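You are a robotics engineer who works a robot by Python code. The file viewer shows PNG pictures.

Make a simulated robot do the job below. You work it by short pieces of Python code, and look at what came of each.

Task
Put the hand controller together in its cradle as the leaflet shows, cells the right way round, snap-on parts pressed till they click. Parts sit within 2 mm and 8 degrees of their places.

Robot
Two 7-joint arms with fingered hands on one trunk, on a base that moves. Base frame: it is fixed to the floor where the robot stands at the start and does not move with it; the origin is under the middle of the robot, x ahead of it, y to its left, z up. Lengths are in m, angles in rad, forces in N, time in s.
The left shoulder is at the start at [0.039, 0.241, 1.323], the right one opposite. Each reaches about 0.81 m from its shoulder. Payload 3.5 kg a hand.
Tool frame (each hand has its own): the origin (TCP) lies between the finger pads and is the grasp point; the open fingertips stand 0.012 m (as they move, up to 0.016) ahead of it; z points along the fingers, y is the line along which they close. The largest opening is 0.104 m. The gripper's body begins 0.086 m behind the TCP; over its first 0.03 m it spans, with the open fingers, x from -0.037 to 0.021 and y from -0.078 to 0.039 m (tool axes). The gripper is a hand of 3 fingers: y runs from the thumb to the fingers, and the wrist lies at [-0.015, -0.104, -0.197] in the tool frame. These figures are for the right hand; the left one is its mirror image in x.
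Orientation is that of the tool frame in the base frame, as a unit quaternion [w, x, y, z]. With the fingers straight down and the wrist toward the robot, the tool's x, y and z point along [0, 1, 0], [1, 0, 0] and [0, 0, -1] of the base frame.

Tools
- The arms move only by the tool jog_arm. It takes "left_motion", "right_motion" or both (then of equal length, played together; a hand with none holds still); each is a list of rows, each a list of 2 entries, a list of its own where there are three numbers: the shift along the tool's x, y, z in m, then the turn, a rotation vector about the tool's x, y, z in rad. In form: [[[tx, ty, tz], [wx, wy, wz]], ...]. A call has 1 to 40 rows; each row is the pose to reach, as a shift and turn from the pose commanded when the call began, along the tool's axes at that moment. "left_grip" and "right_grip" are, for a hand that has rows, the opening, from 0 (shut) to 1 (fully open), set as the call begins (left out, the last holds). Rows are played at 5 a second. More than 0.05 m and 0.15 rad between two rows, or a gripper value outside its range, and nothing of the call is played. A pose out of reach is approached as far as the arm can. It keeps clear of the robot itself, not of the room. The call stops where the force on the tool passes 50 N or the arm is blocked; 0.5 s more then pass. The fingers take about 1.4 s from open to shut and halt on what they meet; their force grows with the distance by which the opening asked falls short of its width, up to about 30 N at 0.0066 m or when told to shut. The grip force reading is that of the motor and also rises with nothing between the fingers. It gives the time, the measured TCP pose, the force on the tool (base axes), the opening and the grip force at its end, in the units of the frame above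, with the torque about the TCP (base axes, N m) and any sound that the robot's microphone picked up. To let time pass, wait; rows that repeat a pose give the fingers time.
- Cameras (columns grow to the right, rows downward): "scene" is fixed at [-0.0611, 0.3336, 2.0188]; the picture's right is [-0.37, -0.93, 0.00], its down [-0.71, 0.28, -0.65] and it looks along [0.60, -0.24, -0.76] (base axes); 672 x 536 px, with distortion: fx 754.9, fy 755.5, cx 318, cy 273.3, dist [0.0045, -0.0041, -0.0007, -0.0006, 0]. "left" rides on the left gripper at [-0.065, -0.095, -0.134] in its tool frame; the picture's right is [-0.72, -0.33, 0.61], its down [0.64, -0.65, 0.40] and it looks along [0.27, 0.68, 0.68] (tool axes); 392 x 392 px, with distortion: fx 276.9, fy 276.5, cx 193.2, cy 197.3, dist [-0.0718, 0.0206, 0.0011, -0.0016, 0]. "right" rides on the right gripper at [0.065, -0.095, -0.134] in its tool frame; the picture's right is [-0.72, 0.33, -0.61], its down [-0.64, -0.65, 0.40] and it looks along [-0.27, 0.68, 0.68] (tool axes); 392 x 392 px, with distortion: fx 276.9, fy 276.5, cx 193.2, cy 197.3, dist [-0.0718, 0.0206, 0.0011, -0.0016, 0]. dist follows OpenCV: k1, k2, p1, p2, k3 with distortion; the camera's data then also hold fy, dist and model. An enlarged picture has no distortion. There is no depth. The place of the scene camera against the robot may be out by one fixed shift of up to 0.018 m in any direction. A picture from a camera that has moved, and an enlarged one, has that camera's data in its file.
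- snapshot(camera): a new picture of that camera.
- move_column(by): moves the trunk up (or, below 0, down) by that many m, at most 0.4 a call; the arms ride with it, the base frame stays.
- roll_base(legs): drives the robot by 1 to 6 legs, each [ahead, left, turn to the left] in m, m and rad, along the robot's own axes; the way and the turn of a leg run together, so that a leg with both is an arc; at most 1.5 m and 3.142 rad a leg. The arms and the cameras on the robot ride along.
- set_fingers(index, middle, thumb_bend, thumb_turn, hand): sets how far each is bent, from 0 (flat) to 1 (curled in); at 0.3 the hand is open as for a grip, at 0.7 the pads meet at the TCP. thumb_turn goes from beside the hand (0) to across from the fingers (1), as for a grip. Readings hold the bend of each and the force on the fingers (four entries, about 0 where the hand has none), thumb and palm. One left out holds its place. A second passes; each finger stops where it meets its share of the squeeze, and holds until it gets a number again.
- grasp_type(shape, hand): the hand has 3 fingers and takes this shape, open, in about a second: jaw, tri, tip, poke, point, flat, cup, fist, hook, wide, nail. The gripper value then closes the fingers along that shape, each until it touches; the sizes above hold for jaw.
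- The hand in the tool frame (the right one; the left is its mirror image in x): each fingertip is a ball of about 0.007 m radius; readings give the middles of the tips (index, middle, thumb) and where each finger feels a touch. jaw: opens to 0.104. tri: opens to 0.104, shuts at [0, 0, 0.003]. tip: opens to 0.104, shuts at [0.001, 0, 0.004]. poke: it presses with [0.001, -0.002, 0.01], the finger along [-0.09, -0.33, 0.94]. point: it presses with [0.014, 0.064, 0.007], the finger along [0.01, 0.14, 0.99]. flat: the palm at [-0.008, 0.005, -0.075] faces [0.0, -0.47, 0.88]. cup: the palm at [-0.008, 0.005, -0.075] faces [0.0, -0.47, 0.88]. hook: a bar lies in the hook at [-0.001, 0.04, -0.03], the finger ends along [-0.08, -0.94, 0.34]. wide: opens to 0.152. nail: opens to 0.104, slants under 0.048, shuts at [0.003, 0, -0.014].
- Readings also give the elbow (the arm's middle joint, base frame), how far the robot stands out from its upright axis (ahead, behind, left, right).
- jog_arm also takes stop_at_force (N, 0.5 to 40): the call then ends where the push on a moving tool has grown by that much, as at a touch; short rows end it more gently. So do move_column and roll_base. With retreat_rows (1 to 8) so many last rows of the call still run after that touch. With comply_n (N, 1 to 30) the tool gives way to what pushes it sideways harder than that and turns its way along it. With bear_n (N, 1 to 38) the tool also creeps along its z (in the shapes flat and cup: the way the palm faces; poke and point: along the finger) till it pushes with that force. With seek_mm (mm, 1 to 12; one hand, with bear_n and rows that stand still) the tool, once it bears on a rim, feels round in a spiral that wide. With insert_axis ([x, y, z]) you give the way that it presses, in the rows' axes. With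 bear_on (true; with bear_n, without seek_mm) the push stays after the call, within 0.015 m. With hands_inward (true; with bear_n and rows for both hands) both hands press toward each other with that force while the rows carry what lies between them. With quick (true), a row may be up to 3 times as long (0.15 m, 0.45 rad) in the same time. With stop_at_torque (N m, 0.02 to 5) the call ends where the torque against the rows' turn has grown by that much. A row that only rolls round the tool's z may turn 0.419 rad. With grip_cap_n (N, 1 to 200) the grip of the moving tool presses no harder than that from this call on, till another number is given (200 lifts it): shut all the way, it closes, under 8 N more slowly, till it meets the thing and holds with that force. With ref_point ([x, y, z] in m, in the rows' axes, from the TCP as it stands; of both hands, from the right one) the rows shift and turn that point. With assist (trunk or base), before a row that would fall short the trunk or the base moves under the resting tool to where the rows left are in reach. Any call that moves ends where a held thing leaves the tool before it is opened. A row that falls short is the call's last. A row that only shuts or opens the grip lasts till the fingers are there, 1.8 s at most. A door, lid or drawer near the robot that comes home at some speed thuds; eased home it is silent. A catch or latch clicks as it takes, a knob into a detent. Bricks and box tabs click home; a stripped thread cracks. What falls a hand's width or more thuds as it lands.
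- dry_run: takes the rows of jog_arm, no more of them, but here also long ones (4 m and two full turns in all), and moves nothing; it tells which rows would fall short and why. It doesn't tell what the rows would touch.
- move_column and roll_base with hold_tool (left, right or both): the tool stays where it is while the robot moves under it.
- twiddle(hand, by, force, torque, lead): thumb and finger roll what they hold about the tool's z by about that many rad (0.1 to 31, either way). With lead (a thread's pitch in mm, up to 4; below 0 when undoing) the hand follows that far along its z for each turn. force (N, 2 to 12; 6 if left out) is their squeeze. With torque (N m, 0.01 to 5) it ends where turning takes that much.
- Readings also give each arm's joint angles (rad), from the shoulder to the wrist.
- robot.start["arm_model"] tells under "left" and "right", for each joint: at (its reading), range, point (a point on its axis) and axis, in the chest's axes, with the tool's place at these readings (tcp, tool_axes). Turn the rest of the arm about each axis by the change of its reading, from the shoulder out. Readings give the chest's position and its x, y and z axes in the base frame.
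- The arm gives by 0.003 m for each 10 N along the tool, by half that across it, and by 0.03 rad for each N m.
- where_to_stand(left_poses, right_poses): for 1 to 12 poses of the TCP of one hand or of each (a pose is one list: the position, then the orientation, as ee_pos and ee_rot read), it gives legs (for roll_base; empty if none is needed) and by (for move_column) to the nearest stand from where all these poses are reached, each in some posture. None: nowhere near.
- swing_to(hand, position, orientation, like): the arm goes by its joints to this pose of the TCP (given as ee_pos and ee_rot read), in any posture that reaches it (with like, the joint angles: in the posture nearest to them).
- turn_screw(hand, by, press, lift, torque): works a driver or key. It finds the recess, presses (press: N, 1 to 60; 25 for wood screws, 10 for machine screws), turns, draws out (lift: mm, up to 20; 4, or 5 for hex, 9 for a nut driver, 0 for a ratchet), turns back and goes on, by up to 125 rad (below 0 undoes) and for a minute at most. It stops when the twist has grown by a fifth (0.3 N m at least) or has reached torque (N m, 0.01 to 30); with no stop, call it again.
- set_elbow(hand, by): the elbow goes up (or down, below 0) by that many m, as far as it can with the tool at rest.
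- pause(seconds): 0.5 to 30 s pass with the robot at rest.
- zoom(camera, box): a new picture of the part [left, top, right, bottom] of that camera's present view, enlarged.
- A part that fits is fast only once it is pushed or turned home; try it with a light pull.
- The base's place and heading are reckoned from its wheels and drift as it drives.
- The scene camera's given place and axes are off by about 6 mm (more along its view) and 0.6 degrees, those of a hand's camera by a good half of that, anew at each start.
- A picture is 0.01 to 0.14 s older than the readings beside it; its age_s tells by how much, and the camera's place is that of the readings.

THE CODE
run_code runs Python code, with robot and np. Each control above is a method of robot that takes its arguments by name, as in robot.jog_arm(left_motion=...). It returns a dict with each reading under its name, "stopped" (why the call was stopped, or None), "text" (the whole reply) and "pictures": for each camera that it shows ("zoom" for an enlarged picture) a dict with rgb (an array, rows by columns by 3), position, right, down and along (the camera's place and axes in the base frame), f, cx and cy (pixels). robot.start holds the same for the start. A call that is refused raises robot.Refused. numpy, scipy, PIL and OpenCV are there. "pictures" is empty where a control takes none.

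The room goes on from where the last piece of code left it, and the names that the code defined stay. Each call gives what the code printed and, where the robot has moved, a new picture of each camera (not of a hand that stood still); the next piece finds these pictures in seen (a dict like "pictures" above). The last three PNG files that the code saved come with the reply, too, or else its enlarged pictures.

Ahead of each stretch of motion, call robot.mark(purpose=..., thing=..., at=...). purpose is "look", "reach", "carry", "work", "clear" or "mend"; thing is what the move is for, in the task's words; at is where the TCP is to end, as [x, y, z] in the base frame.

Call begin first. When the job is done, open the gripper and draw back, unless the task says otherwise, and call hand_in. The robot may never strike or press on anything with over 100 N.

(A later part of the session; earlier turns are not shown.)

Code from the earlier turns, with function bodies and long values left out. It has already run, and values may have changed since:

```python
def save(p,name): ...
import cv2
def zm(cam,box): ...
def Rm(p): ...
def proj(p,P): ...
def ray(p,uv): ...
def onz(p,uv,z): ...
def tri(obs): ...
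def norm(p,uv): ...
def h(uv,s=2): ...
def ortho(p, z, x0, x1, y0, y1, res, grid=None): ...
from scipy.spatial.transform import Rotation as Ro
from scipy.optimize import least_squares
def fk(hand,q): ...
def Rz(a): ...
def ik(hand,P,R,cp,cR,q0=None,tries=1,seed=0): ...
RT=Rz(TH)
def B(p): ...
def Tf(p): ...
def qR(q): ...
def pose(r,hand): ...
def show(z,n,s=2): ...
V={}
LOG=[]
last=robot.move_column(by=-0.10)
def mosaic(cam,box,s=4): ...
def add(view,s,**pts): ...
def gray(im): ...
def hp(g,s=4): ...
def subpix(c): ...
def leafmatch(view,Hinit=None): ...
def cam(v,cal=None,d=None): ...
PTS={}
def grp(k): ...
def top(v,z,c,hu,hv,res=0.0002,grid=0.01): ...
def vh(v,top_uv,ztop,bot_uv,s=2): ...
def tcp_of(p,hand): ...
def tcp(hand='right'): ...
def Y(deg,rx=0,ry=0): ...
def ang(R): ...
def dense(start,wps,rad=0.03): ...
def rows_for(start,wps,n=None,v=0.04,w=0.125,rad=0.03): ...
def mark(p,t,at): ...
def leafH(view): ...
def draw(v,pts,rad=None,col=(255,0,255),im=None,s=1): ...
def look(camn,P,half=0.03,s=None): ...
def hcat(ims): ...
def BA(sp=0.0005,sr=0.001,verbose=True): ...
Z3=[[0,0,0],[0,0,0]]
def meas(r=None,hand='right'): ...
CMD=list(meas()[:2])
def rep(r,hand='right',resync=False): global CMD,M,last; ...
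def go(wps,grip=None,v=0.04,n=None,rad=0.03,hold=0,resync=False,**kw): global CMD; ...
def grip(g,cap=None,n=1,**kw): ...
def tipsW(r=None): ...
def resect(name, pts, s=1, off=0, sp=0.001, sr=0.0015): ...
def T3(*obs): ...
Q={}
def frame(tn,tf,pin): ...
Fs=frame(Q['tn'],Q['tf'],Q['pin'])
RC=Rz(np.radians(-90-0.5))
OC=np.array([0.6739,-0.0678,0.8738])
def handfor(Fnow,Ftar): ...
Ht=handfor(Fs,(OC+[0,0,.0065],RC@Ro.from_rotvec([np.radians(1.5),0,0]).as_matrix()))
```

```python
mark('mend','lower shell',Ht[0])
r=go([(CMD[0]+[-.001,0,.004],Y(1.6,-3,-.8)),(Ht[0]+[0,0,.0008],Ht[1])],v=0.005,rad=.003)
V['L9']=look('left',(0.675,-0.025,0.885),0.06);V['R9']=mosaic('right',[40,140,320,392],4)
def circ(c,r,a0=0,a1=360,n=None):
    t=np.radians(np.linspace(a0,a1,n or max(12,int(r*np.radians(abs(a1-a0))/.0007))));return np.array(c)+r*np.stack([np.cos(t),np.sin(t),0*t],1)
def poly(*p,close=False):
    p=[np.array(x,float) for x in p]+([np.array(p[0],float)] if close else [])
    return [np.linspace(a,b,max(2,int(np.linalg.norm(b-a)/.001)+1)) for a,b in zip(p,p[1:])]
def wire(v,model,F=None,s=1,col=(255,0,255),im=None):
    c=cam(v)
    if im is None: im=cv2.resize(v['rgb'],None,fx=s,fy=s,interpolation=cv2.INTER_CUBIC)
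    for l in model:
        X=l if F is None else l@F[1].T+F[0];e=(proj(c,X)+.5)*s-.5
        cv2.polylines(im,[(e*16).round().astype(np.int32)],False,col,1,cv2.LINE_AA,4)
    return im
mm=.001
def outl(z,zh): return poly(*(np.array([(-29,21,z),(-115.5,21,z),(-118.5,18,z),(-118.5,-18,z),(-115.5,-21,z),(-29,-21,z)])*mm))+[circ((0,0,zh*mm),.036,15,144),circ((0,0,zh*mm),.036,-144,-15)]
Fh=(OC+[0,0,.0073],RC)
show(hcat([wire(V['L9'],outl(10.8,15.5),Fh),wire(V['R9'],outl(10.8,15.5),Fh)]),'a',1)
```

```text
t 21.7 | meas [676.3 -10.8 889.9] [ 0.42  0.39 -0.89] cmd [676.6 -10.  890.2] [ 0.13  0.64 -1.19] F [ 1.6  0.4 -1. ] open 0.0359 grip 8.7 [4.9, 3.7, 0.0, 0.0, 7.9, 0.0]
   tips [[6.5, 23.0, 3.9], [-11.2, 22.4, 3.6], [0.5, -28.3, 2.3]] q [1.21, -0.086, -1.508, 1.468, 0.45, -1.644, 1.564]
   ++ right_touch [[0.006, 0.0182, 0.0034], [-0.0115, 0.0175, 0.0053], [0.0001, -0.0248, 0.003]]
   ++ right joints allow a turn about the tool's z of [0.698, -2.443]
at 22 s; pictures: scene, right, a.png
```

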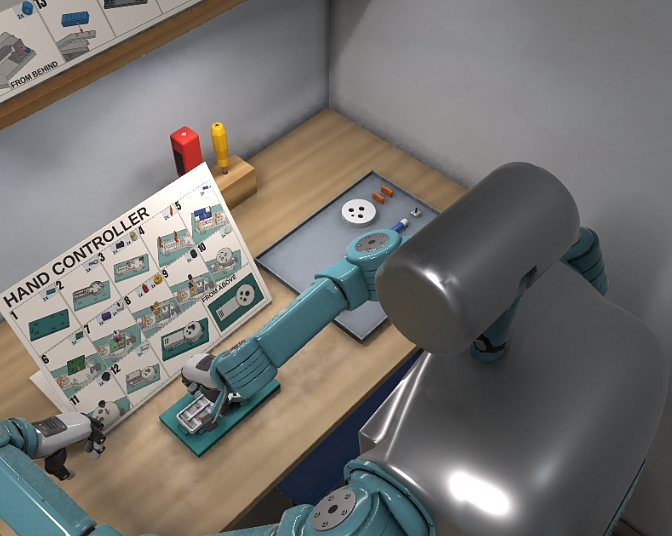

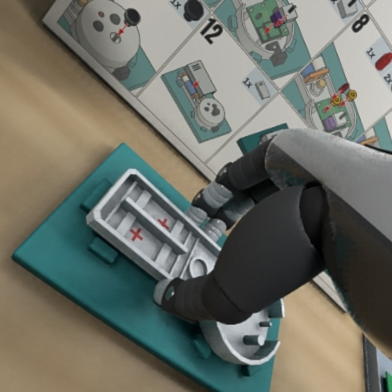

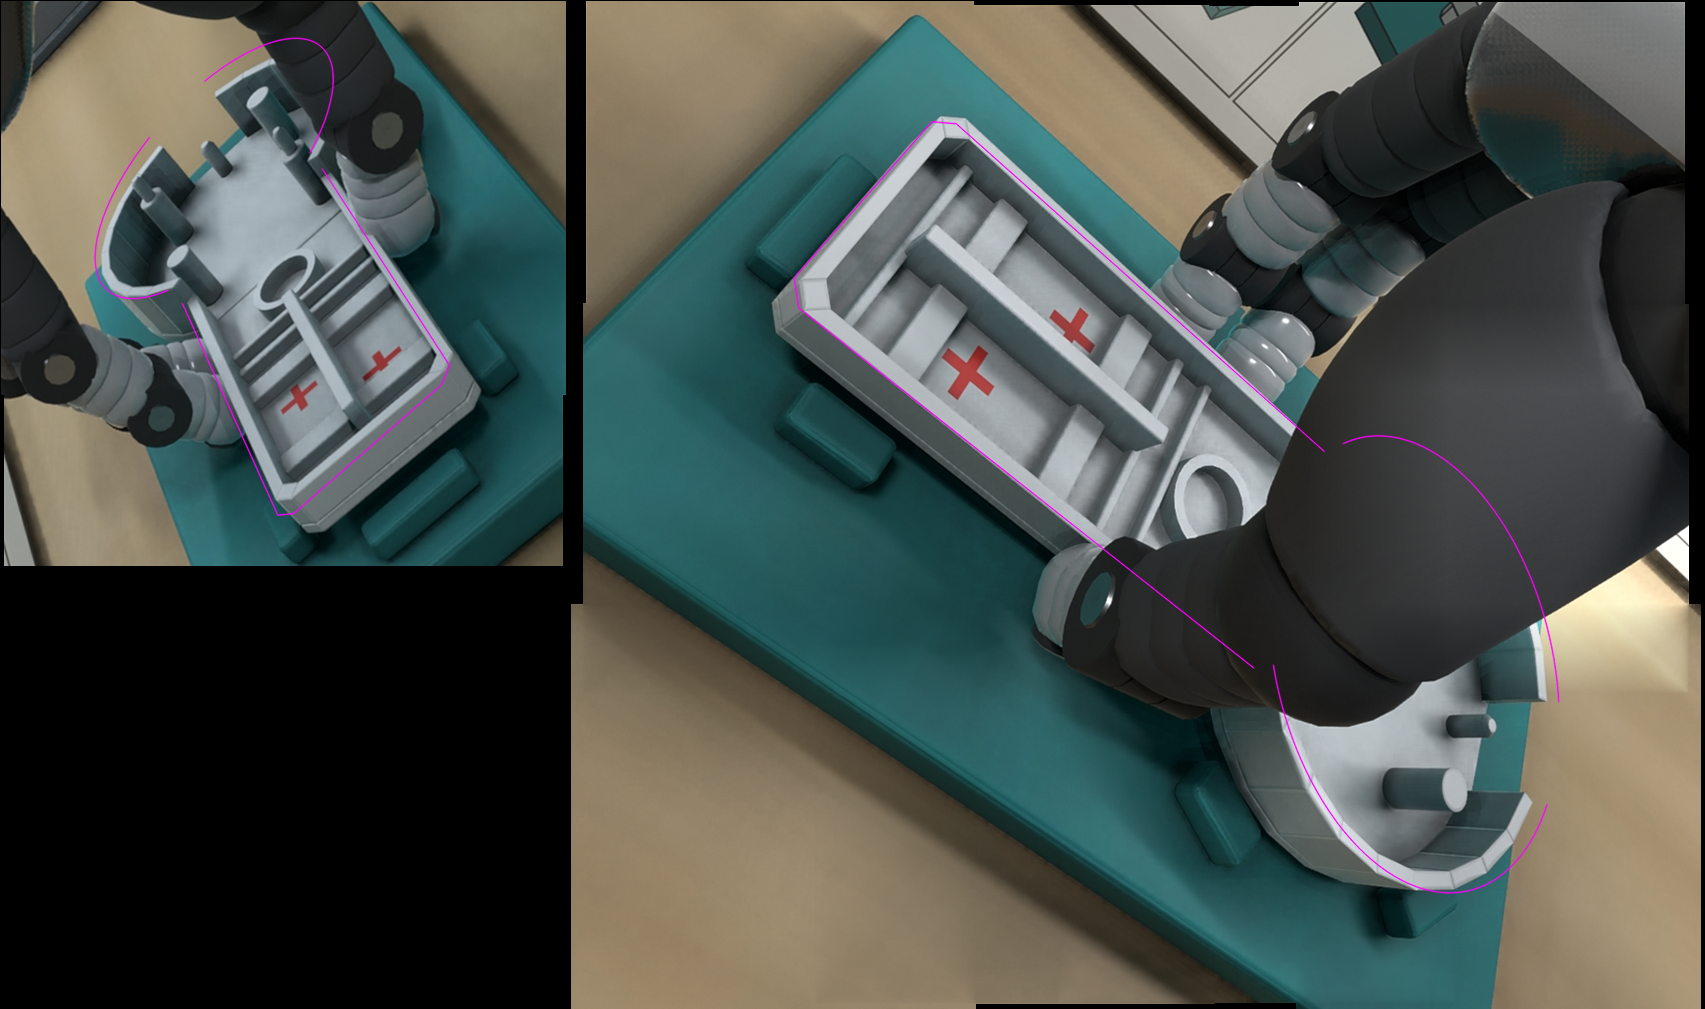

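```python
mark('carry','lower shell',CMD[0]-[0,0,.005])
r=go([(CMD[0]+[0,0.0003,-.007],CMD[1])],v=0.002,stop_at_force=2.5)
V['L9']=look('left',(0.675,-0.025,0.885),0.06);V['R9']=mosaic('right',[40,140,320,392],3)
Fh=(OC,RC)
show(hcat([wire(V['L9'],outl(10.8,15.5),Fh),wire(V['R9'],outl(10.8,15.5),Fh)]),'a',1)
```

```text
t 23.0 | meas [675.8  -9.4 889. ] [ 0.31  0.29 -0.85] cmd [675.8  -9.4 889. ] [ 0.31  0.29 -0.85] F [ 0.5 -0.1  0.7] open 0.0357 grip 8.1 [4.9, 3.8, 0.1, 0.0, 8.5, 0.1]
   tips [[6.5, 23.0, 3.9], [-11.2, 22.4, 3.6], [-1.1, -29.3, 3.2]] q [1.206, -0.089, -1.508, 1.463, 0.443, -1.642, 1.564]
   >> stopped in row 4 (right hand): the force on the tool changed by as much as was asked; the commanded pose now lies on the row's line, as far along as the tool got
   ++ right_touch [[0.0065, 0.0187, 0.004], [-0.0102, 0.0184, 0.0051], [-0.0014, -0.0239, 0.0029]]
   ++ right joints allow a turn about the tool's z of [0.698, -2.269]
   ++ stopped in row 4 (right hand) the force on the tool changed by as much as was asked; the commanded pose now lies on the row's line, as far along as the tool got
at 23 s; pictures: scene, a.png
```

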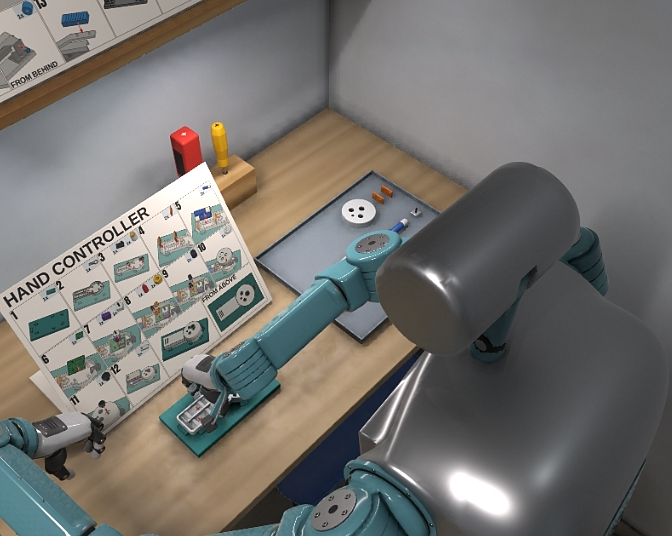

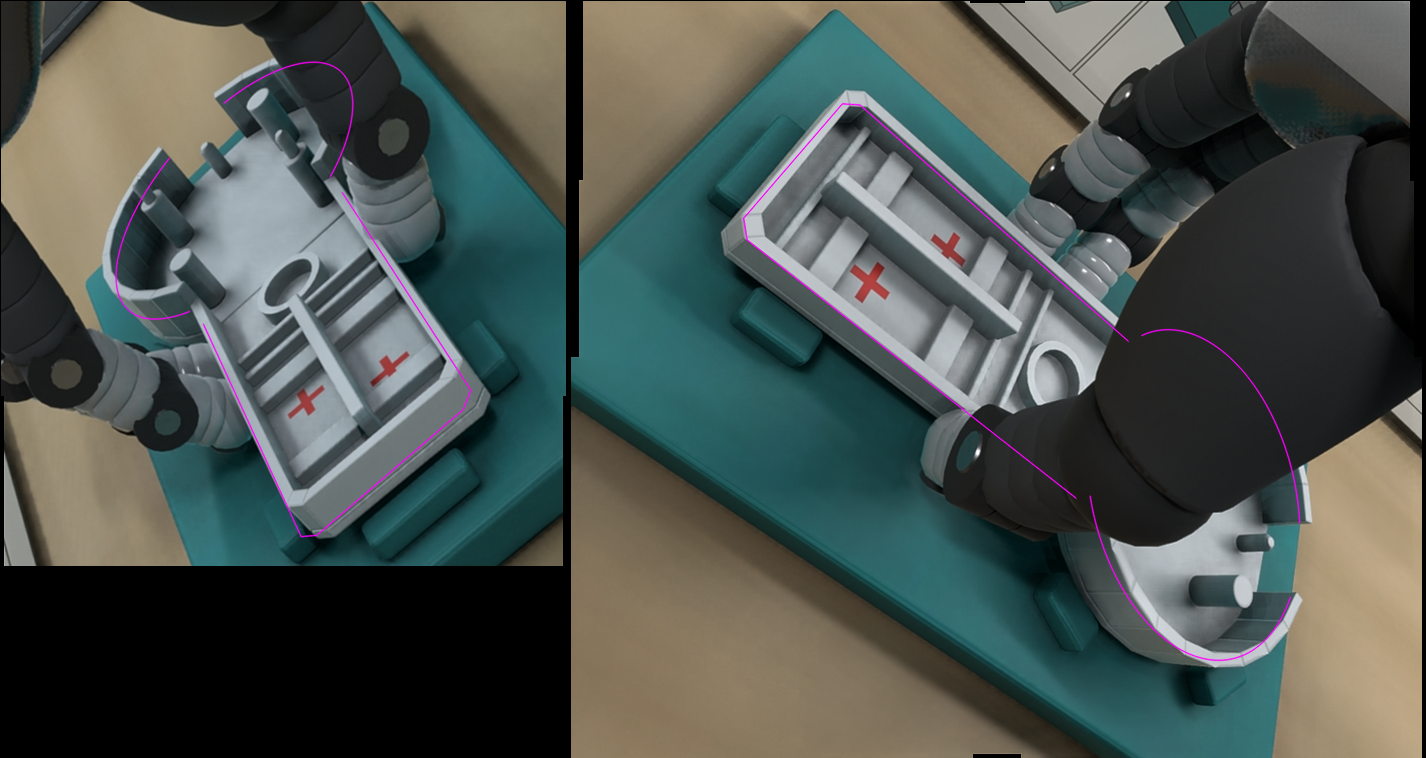

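```python
resect('R9',{'lTN':(779,321),'lT':(757,156)},off=571)
resect('L9',{'lT':(420,498)})
for n,a,b in [('tn',(753,222),(451,364)),('tf',(855,99),(298,499)),('pn',(870,281),(389,369)),('pin',(1269,542),(207,147)),('HN',(1244,591),(259,98))]:
    Q[n],e=T3(('R9',(a[0]-571,a[1])),('L9',b));print(n,Q[n]*1000,e)
Fs=frame(Q['tn'],Q['tf'],Q['pin']);print(Fs[0],Fs[0]+Fs[1]@[-.1185,0,0],np.degrees(Ro.from_matrix(RC.T@Fs[1]).as_rotvec()))
print(last['text'][-900:])
```

```text
R9 d [ 1.6 -1.2  0.1 -0.3 -0.6 -0.6] res [-0.9 -0.7  1.2  0.7]
L9 d [ 0.9 -0.2  0.5 -0.3 -0.4  0.5] res [-0.2  0. ]
tn [654.5126  48.3446 892.8237] 0.2
tf [691.597   48.223  892.5089] 1.8
pn [665.685   22.6478 883.5285] 1.4
pin [674.6149 -95.0034 888.4504] 0.1
HN [657.2664 -84.4337 892.7658] 0.1
[ 0.6742 -0.0677  0.8772] [0.6729 0.0507 0.882 ] [-0.4761  2.2802  1.1279]
ight_shape: jaw
right_bend: [0.58, 0.57, 0.55, 1.0]
right_finger forces: [4.9, 3.8, 0.1, 0.0, 8.5, 0.1]
right_fingertips: [[0.0065, 0.023, 0.0039], [-0.0112, 0.0224, 0.0036], [-0.0011, -0.0293, 0.0032]]
right_touch: [[0.0065, 0.0187, 0.004], [-0.0102, 0.0184, 0.0051], [-0.0014, -0.0239, 0.0029]]
right_joint angles: [1.206, -0.089, -1.508, 1.463, 0.443, -1.642, 1.564]
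right_elbow: [0.6345, -0.0416, 1.087]
right joints allow a turn about the tool's z of: [0.698, -2.269]
trunk travel left (down, up): [-0.319, 0.435]
robot x, y, heading: [0.2611, -0.0408, 0.519]
stands out: [0.582, 0.24, 0.473, 0.298]
chest position: [0.2953, -0.0235, 1.2256]
chest axes: [[0.8635, 0.4917, -0.1124], [-0.4948, 0.869, 0.0001], [0.0977, 0.0556, 0.9937]]
stopped in row 4 (right hand): the force on the tool changed by as much as was asked; the commanded pose now lies on the row's line, as far along as the tool got
at 23 s; pictures: none, as the robot has not moved
```

```python
Ht=handfor(Fs,(OC+[0.0002,0,.0035],RC));print(Ht[0],ang(Ht[1]))
H2=(Ht[0]-[0,0,.0035],Ht[1])
r=go([Ht,H2],v=0.0015,rad=.001,stop_at_force=4)
V['L9']=look('left',(0.675,-0.025,0.885),0.06);V['R9']=mosaic('right',[40,140,320,392],3)
show(hcat([wire(V['L9'],outl(10.8,15.5),Fh),wire(V['R9'],outl(10.8,15.5),Fh)]),'a',1)
```

```text
[ 0.6767 -0.0092  0.8867] [-0.83 -0.18 -3.13]
t 24.5 | meas [677.   -9.5 888.3] [-0.68  0.38 -3.2 ] cmd [677.   -9.5 888.3] [-0.68  0.38 -3.2 ] F [0.2 0.9 1. ] open 0.0352 grip 7.6 [4.6, 3.7, 0.1, 0.0, 8.1, 0.0]
   tips [[5.8, 21.6, 3.6], [-11.2, 22.4, 3.6], [-1.0, -30.1, 3.3]] q [1.211, -0.122, -1.511, 1.414, 0.45, -1.672, 1.552]
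   >> stopped in row 5 (right hand): the force on the tool changed by as much as was asked; the commanded pose now lies on the row's line, as far along as the tool got
   ++ right_touch [[0.006, 0.0187, 0.0045], [-0.0113, 0.0181, 0.0042], [-0.0018, -0.025, 0.0039]]
   ++ right joints allow a turn about the tool's z of [0.698, -2.269]
   ++ stopped in row 5 (right hand) the force on the tool changed by as much as was asked; the commanded pose now lies on the row's line, as far along as the tool got
at 24 s; pictures: scene, a.png
```

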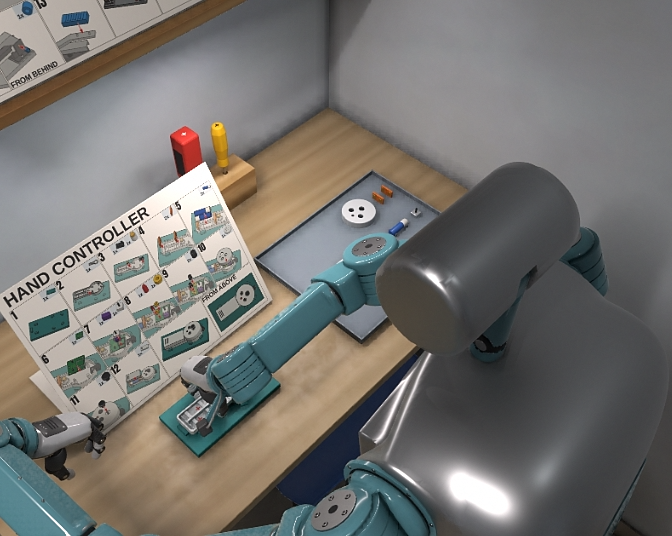

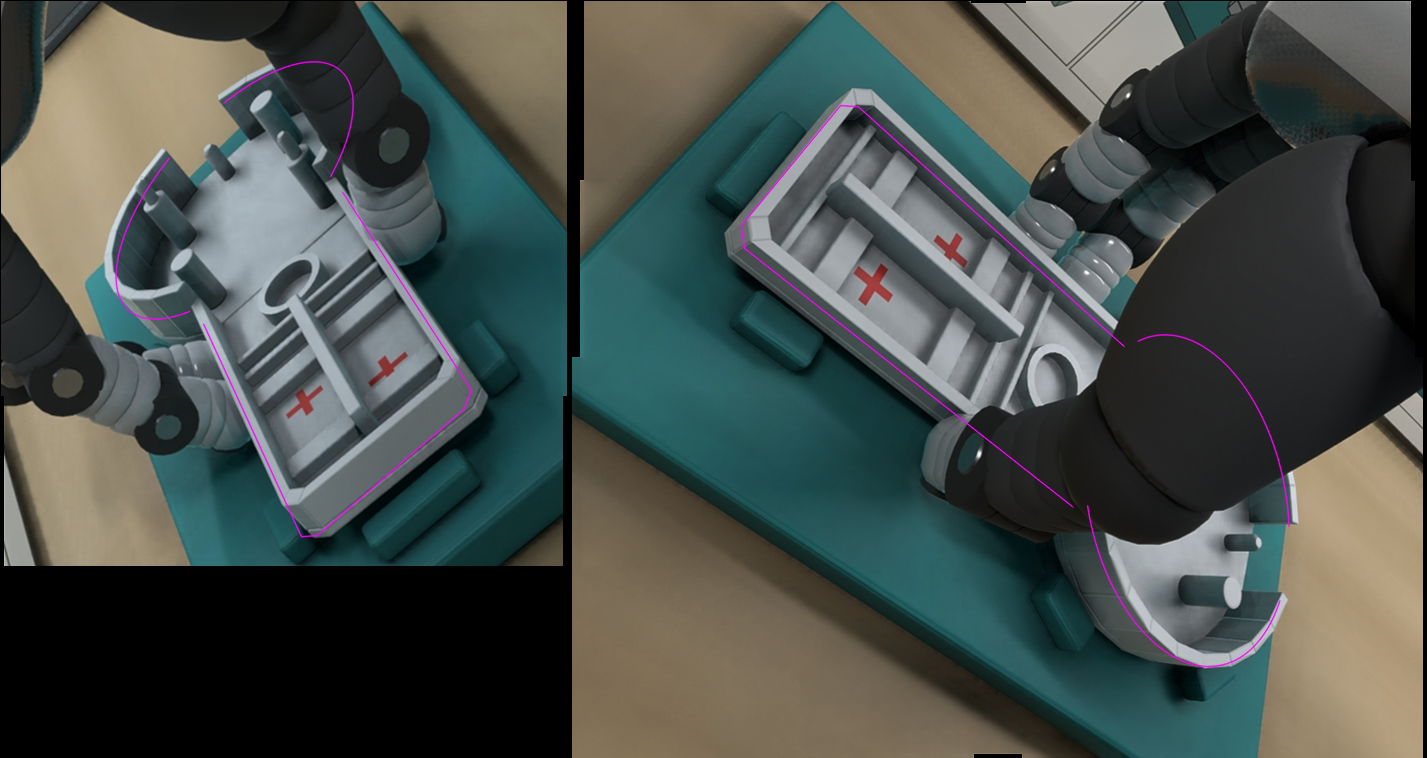

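```python
r=go([(CMD[0]+[0.0007,0,-.003],CMD[1])],v=0.0015,hold=2)
V['L9']=look('left',(0.675,-0.025,0.885),0.06);V['R9']=mosaic('right',[40,140,320,392],3)
show(hcat([wire(V['L9'],outl(10.8,15.5),Fh),wire(V['R9'],outl(10.8,15.5),Fh)]),'a',1)
```

```text
t 26.0 | meas [678.3 -10.3 886.3] [-0.65  0.26 -3.18] cmd [677.7  -9.5 885.3] [-0.68  0.38 -3.2 ] F [-0.3 -1.8  3.3] open 0.0357 grip 7.9 [4.4, 3.9, 0.0, 0.0, 8.5, 0.1]
   tips [[5.8, 22.6, 4.1], [-11.2, 22.4, 3.6], [0.1, -29.9, 2.9]] q [1.21, -0.122, -1.515, 1.408, 0.447, -1.665, 1.552]
   ++ right_mean force [0.0, -1.49, 3.88]
   ++ right_touch [[0.0061, 0.0181, 0.0041], [-0.0115, 0.0178, 0.0043], [0.0003, -0.0243, 0.0026]]
   ++ right joints allow a turn about the tool's z of [0.698, -2.269]
at 26 s; pictures: scene, a.png
```

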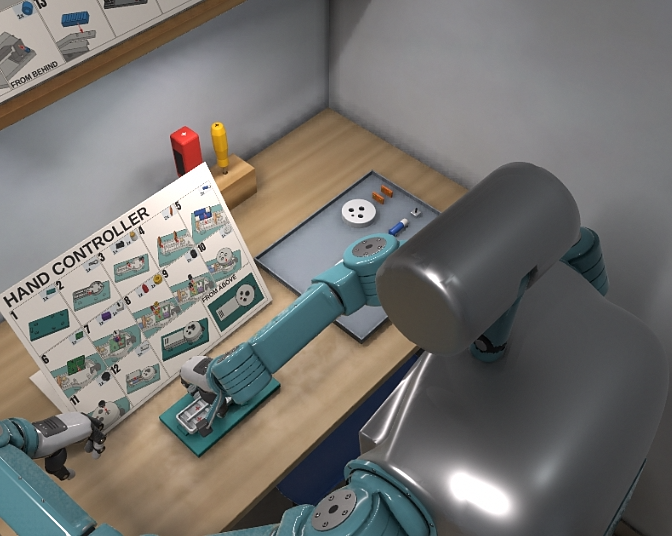

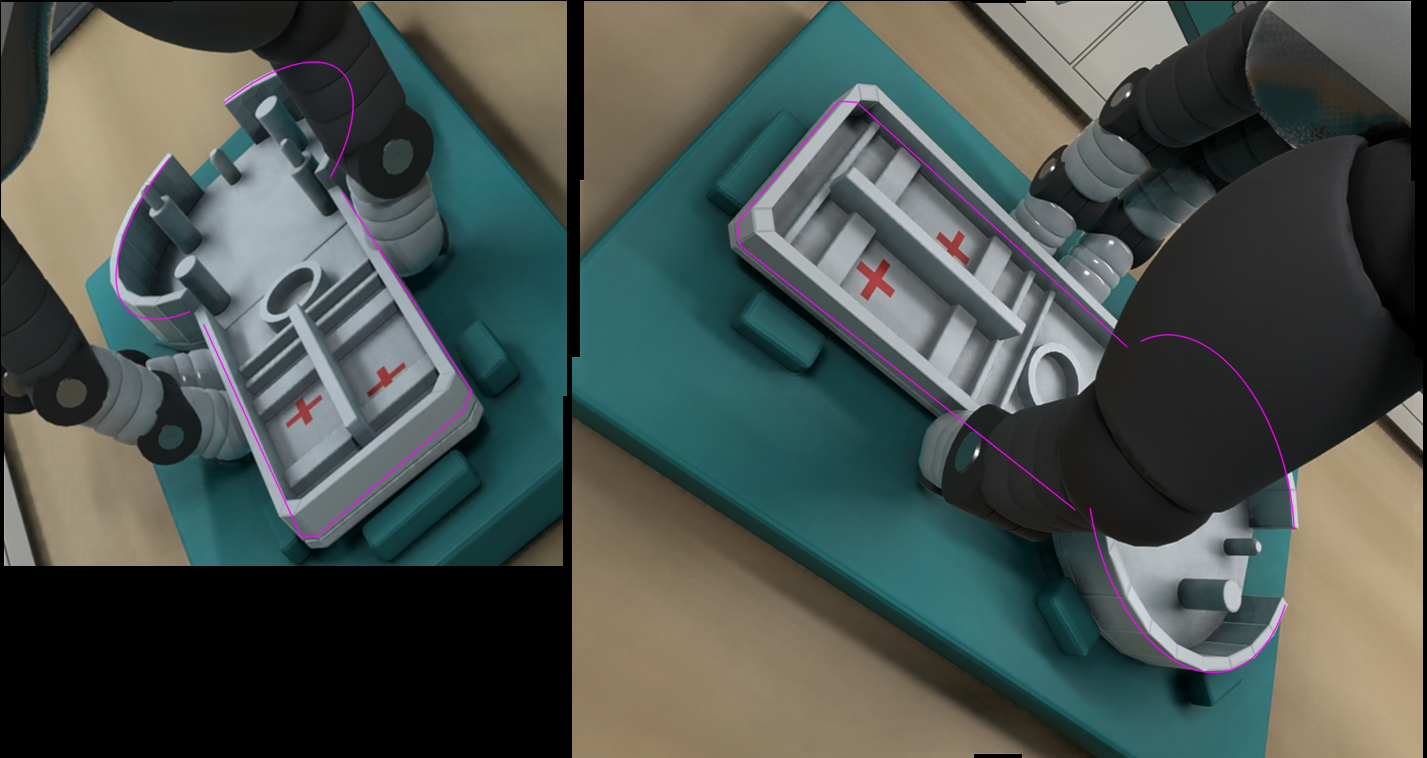

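```python
print(Tf(last['right_wrist_torque']),[Tf(r['right_wrist_torque']) for r in LOG[-4:-1]])
resect('R9',{'lTN':(780,325),'lT':(757,153)},off=572)
resect('L9',{'lT':(420,498)})
for n,a,b in [('tn',(763,218),(444,376)),('tf',(865,93),(293,507)),('pn',(876,280),(386,379)),('pin',(1256,547),(216,155)),('HN',(1233,596),(266,106))]:
    Q[n],e=T3(('R9',(a[0]-572,a[1])),('L9',b));print(n,Q[n]*1000,e)
Fs=frame(Q['tn'],Q['tf'],Q['pin']);print(Fs[0],Fs[0]+Fs[1]@[-.1185,0,0],np.degrees(Ro.from_matrix(RC.T@Fs[1]).as_rotvec()))
a=look('left',(0.675,0.045,0.88),0.035);b=look('scene',(0.675,0.04,0.88),0.035)
show(hcat([cv2.resize(a['rgb'],None,fx=1.7,fy=1.7,interpolation=cv2.INTER_CUBIC),cv2.resize(b['rgb'][130:410,200:480],None,fx=2.4,fy=2.4,interpolation=cv2.INTER_CUBIC)]),'a',1)
```

```text
[0.0348 0.0281 0.02  ] [array([-0.0323,  0.0257,  0.02  ]), array([-0.0273,  0.0124,  0.02  ]), array([0.0431, 0.0463, 0.01  ])]
R9 d [ 0.3 -0.7 -0.1 -0.1 -0.1 -0.4] res [-0.8 -0.2  0.9  0.2]
L9 d [ 0.9 -0.2  0.4 -0.3 -0.4  0.5] res [-0.2  0. ]
tn [656.907   48.0022 891.6322] 0.1
tf [693.6177  47.454  891.4513] 1.0
pn [667.5509  22.163  881.9379] 1.0
pin [674.2803 -94.8454 885.2667] 0.3
HN [657.1375 -83.7495 890.2128] 0.5
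[ 0.6744 -0.068   0.8744] [0.6752 0.0503 0.8809] [-0.2596  3.122   0.1096]
at 26 s; pictures: a.png
```

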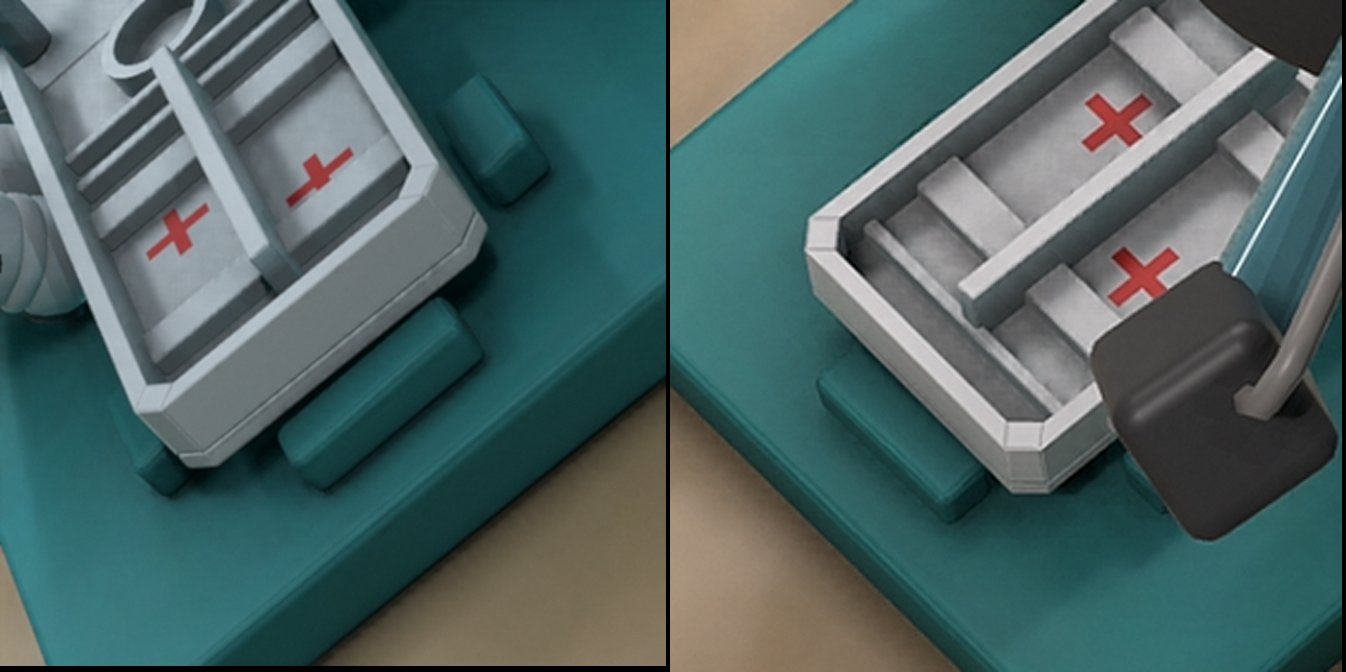

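```python
mark('clear','lower shell',CMD[0]+[0,0,.04])
r=go([(CMD[0]+[0,0,.002],CMD[1])],grip=0.5,n=3)
r=go([((0.677,-0.012,0.93),Y(0))],v=0.02)
V['L10']=look('left',(0.675,-0.025,0.885),0.06);V['R10']=mosaic('right',[20,170,300,392],4)
show(hcat([wire(V['L10'],outl(10.8,15.5),Fh),wire(V['R10'],outl(10.8,15.5),Fh)]),'a',1)
```

```text
t 28.2 | meas [678.7  -9.5 885.8] [-0.78  0.34 -3.26] cmd [677.7  -9.5 887.3] [-0.68  0.38 -3.2 ] F [-0.2 -0.2 -0.6] open 0.052 grip 0.0 [0.0, 0.0, 0.0, 0.1, 0.0, 0.0]
   tips [[6.0, 34.2, 3.9], [-11.5, 32.5, 4.3], [-0.4, -33.9, 2.7]] q [1.208, -0.127, -1.513, 1.403, 0.445, -1.667, 1.55]
   ++ right joints allow a turn about the tool's z of [0.698, -2.269]
t 29.6 | meas [677.2 -11.8 928.9] [-0.28 -0.32 -0.03] cmd [677. -12. 930.] [0. 0. 0.] F [ 0.4 -0.1  1. ] open 0.052 grip 0.1 [0.0, 0.0, 0.1, 0.1, 0.1, 0.0]
   tips [[6.0, 34.2, 3.9], [-11.5, 32.5, 4.3], [-0.4, -33.9, 2.7]] q [1.347, -0.07, -1.546, 1.538, 0.585, -1.674, 1.644]
   ++ right joints allow a turn about the tool's z of [0.873, -2.443]
at 30 s; pictures: scene, right, a.png
```

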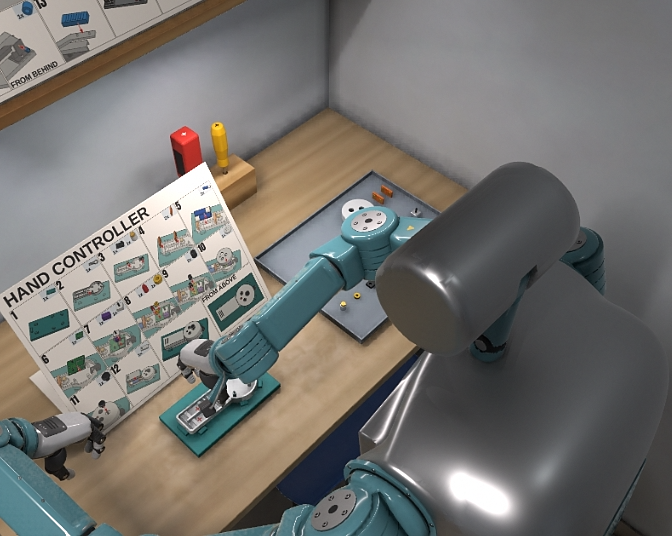

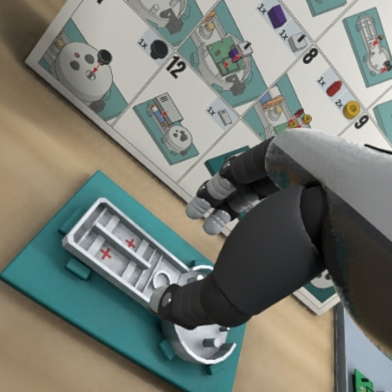

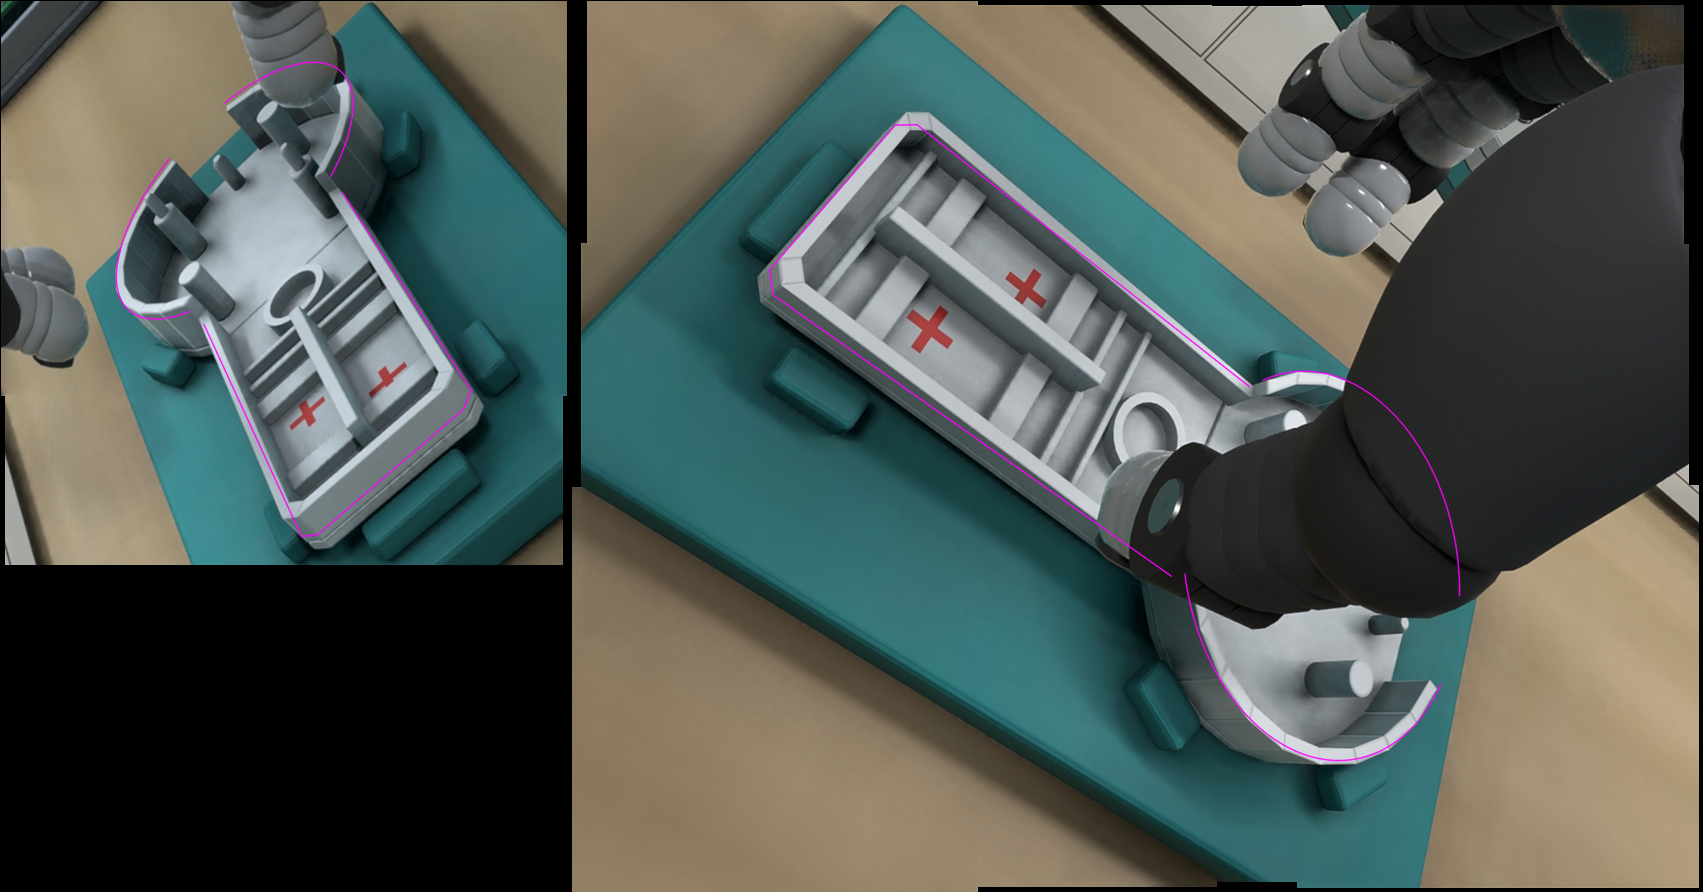

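```python
resect('R10',{'lTN':(820,383),'lT':(800,198),'lNN':(1162,703)},off=572)
resect('L10',{'lT':(420,498),'lTN':(483,352),'lNF':(167,360),'lNN':(399,139)})
for n,a,b in [('tn',(792,270),(445,376)),('tf',(918,121),(293,508)),('pn',(930,329),(387,380)),('pf',(1026,288),(307,412)),('HN',(1360,679),(267,110))]:
    Q[n],e=T3(('R10',(a[0]-572,a[1])),('L10',b));print(n,Q[n]*1000,e)
V['R10b']=look('right',(0.675,0.038,0.88),0.036);V['R10b']['d']=V['R10']['d']
V['S10']=look('scene',(0.675,0.04,0.88),0.035)
ims=[top(V[k],0.8788,(0.675,0.037),.034,.025,.0001,.005) for k in ['R10b','L10','S10']]
ims2=[top(V[k],0.8788,(0.675,0.037),.034,.025,.0001,.005) for k in ['D','L1','L2']]
show(np.vstack([hcat(ims),hcat(ims2)]),'a',1)
```

```text
R10 d [ 0.8 -0.1  1.  -0.7 -0.5  2.3] res [-0.7  2.7 -0.2 -1.4  1.1 -1.7]
L10 d [ 0.7  0.3  0.6 -0.5 -1.2  0.1] res [-0.4 -0.6  0.6  0.9 -1.4 -0.4  0.9  0.2]
tn [656.9557  48.3195 891.7336] 1.4
tf [693.7494  48.0208 891.6699] 0.8
pn [667.4137  22.9621 882.1139] 1.1
pf [685.0757  12.1824 882.2412] 0.1
HN [657.2389 -82.9976 889.8403] 1.1
at 30 s; pictures: a.png
```

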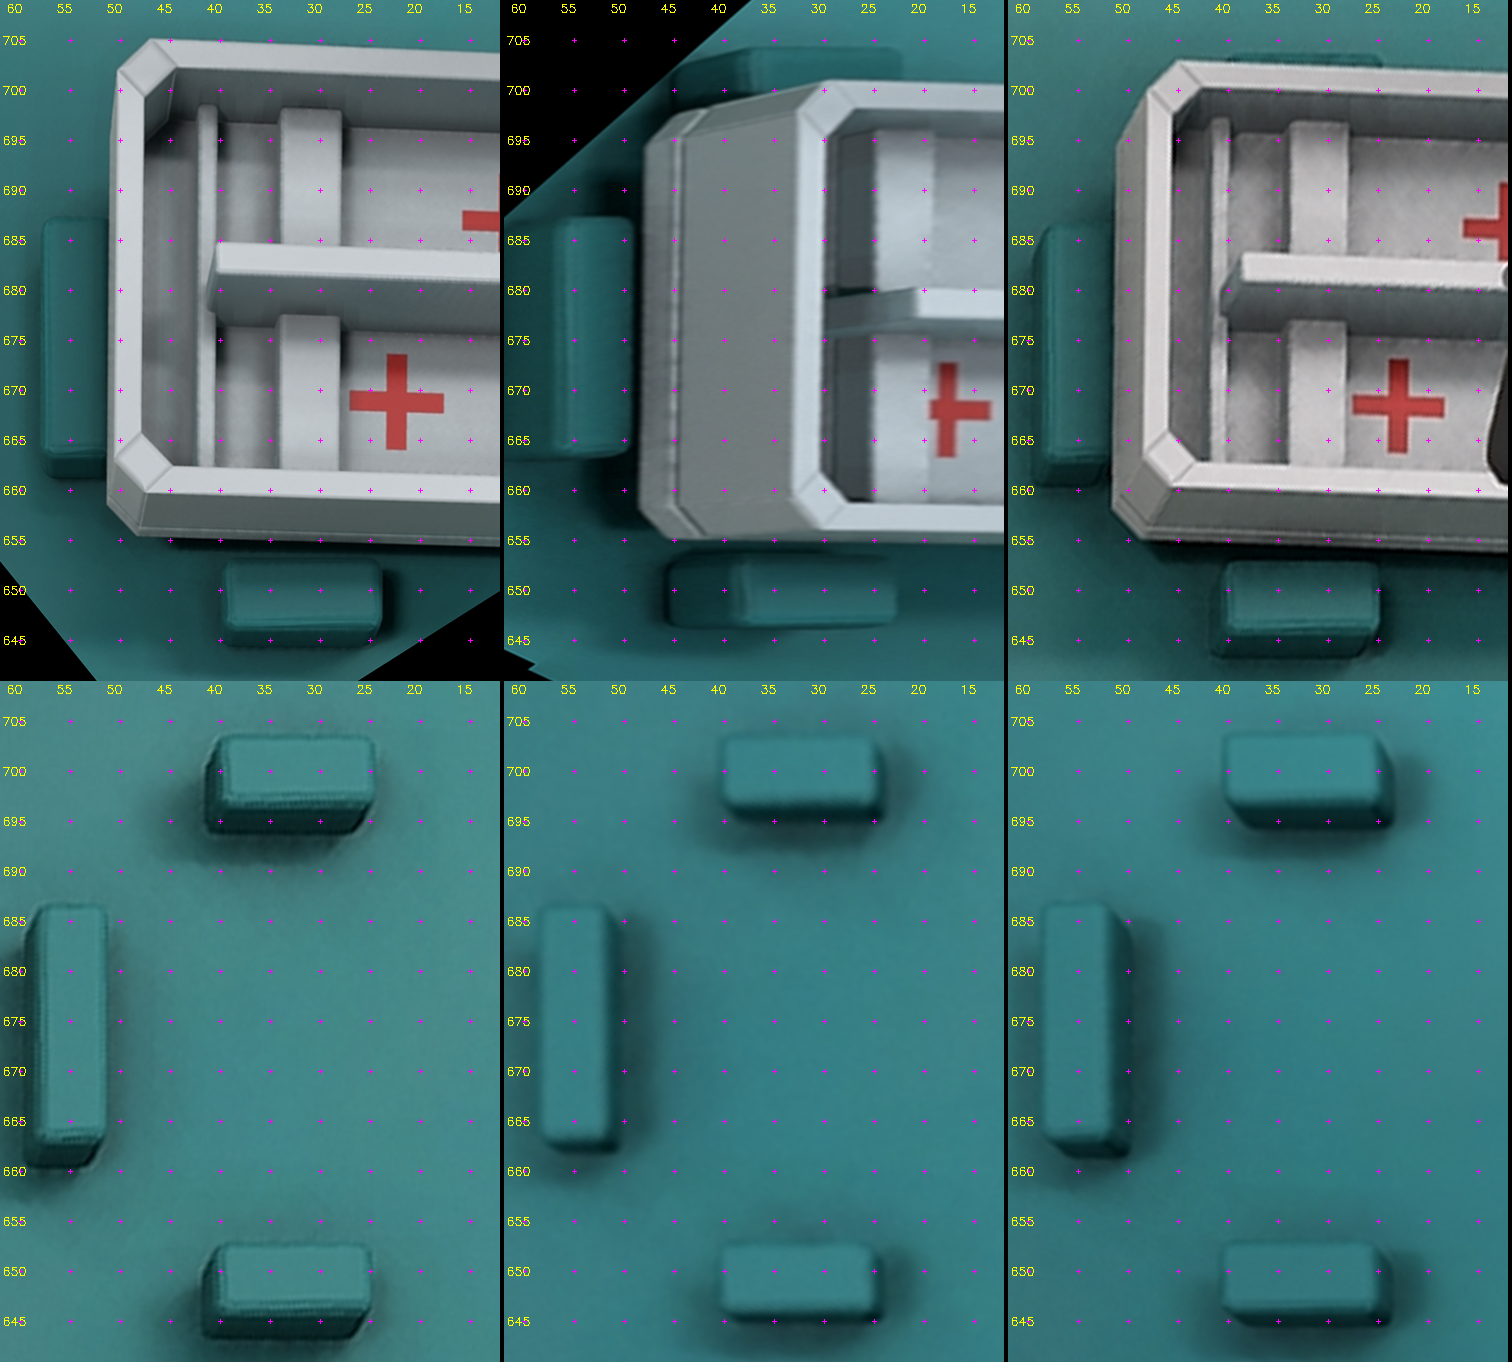

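```python
mark('mend','lower shell',(0.6695,0.007,0.889))
r=go([((0.676,0.007,0.905),Y(0)),((0.676,0.007,0.8895),Y(0))],v=0.012,rad=.01)
r=go([((0.669,0.007,0.8895),Y(0))],v=0.0015,stop_at_force=2.5)
V['L10']=look('left',(0.675,-0.025,0.885),0.06);V['R10']=mosaic('right',[20,140,300,392],3)
show(hcat([wire(V['L10'],outl(11.8,15.5),Fh),wire(V['R10'],outl(11.8,15.5),Fh)]),'a',1)
```

```text
t 31.1 | meas [676.9   7.8 887.5] [-0.28 -0.28 -0.18] cmd [676.    7.  889.5] [0. 0. 0.] F [-0.4 -0.4  0.2] open 0.052 grip 0.0 [0.1, 0.1, 0.0, 0.1, 0.0, 0.0]
   tips [[6.0, 34.2, 3.9], [-11.5, 32.5, 4.3], [-0.4, -33.9, 2.7]] q [1.276, -0.143, -1.595, 1.391, 0.52, -1.587, 1.648]
   ++ right joints allow a turn about the tool's z of [0.524, -2.269]
t 32.7 | meas [670.3   7.2 888.3] [-0.22 -0.32 -0.05] cmd [669.    7.  889.5] [0. 0. 0.] F [ 0.3  0.3 -0.5] open 0.052 grip 0.1 [0.1, 0.0, 0.0, 0.1, 0.0, 0.0]
   tips [[6.0, 34.2, 3.9], [-11.5, 32.5, 4.3], [-0.4, -33.9, 2.7]] q [1.272, -0.138, -1.597, 1.421, 0.515, -1.606, 1.662]
   ++ right joints allow a turn about the tool's z of [0.524, -2.443]
at 33 s; pictures: scene, right, a.png
```

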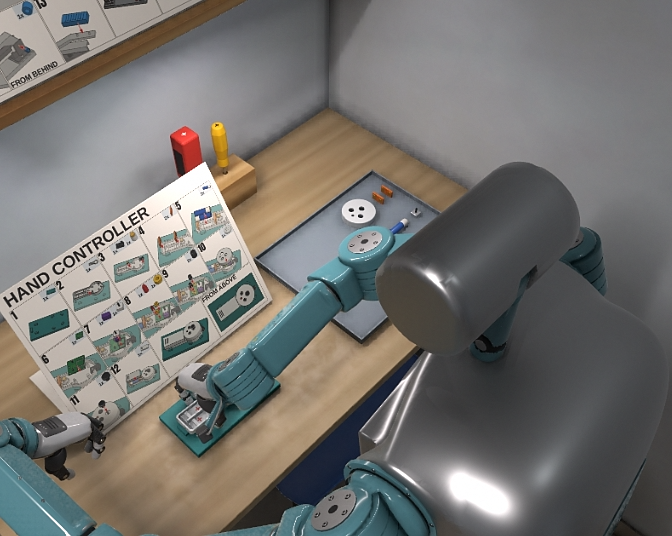

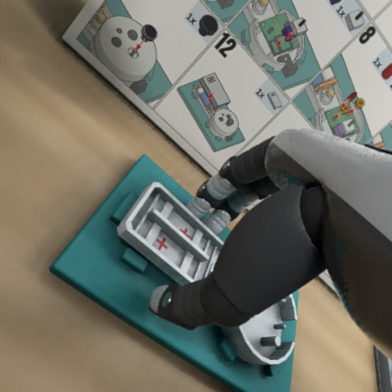

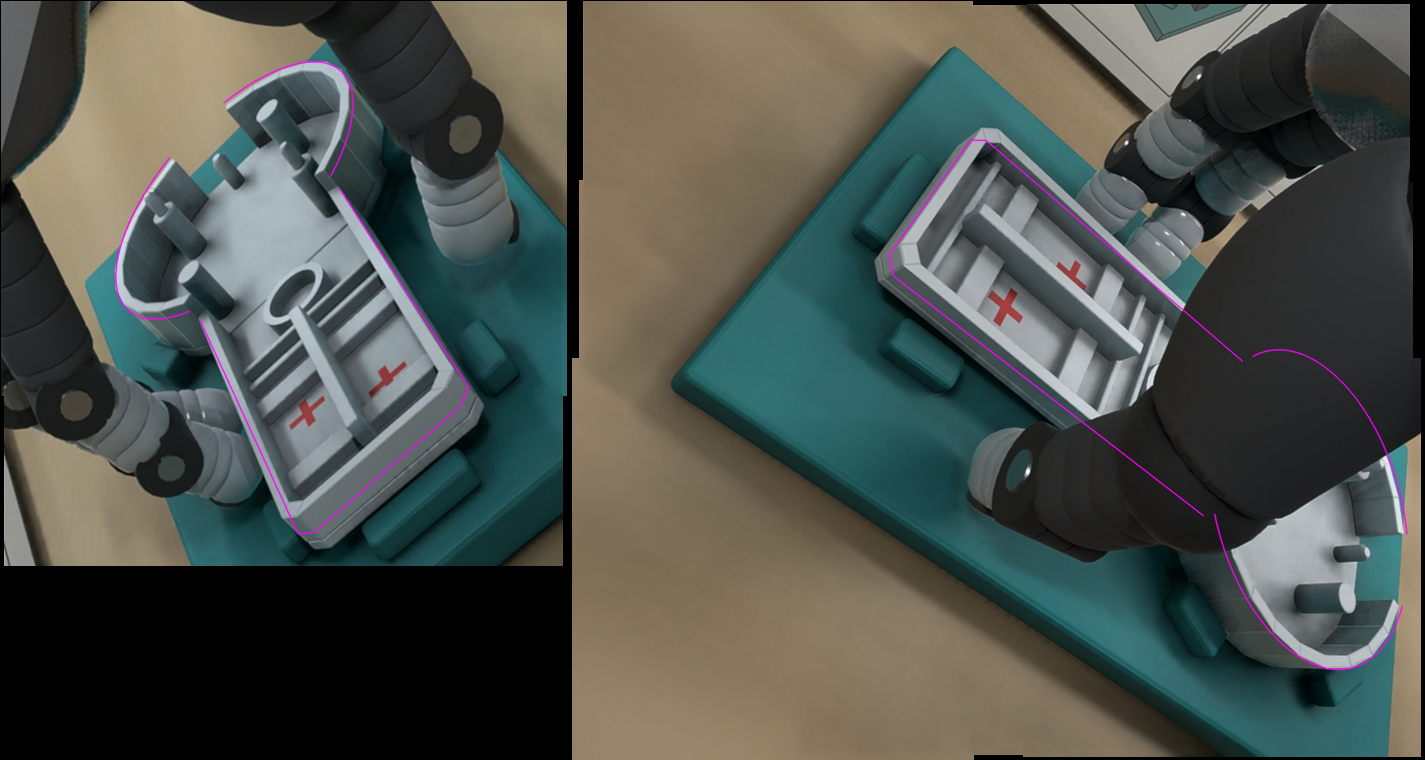

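```python
CMD[0]=CMD[0]+[.001,.0004,-.0013]
r=go([(CMD[0]+[-.0032,0,0],CMD[1])],v=0.001,stop_at_force=2.5)
V['L10']=look('left',(0.675,-0.025,0.885),0.06);V['R10']=mosaic('right',[20,140,300,392],3)
show(hcat([wire(V['L10'],outl(11.8,15.5),Fh),wire(V['R10'],outl(11.8,15.5),Fh)]),'a',.8)
```

```text
t 34.7 | meas [667.2   6.9 889. ] [-0.23 -0.35 -0.06] cmd [667.2   6.9 889. ] [-0.23 -0.35 -0.06] F [ 3.3 -0.9  0.1] open 0.0522 grip 0.1 [1.6, 1.3, 0.0, 0.0, 0.1, 0.0]
   tips [[5.8, 32.6, 3.6], [-11.3, 33.9, 4.2], [-0.4, -33.9, 2.7]] q [1.269, -0.138, -1.597, 1.431, 0.511, -1.614, 1.667]
   >> stopped in row 6 (right hand): the force on the tool changed by as much as was asked; the commanded pose now lies on the row's line, as far along as the tool got
   ++ right_touch [[0.0067, 0.0275, 0.0041], [-0.0108, 0.0274, 0.0044], None]
   ++ right joints allow a turn about the tool's z of [0.524, -2.443]
   ++ stopped in row 6 (right hand) the force on the tool changed by as much as was asked; the commanded pose now lies on the row's line, as far along as the tool got
at 35 s; pictures: scene, a.png
```

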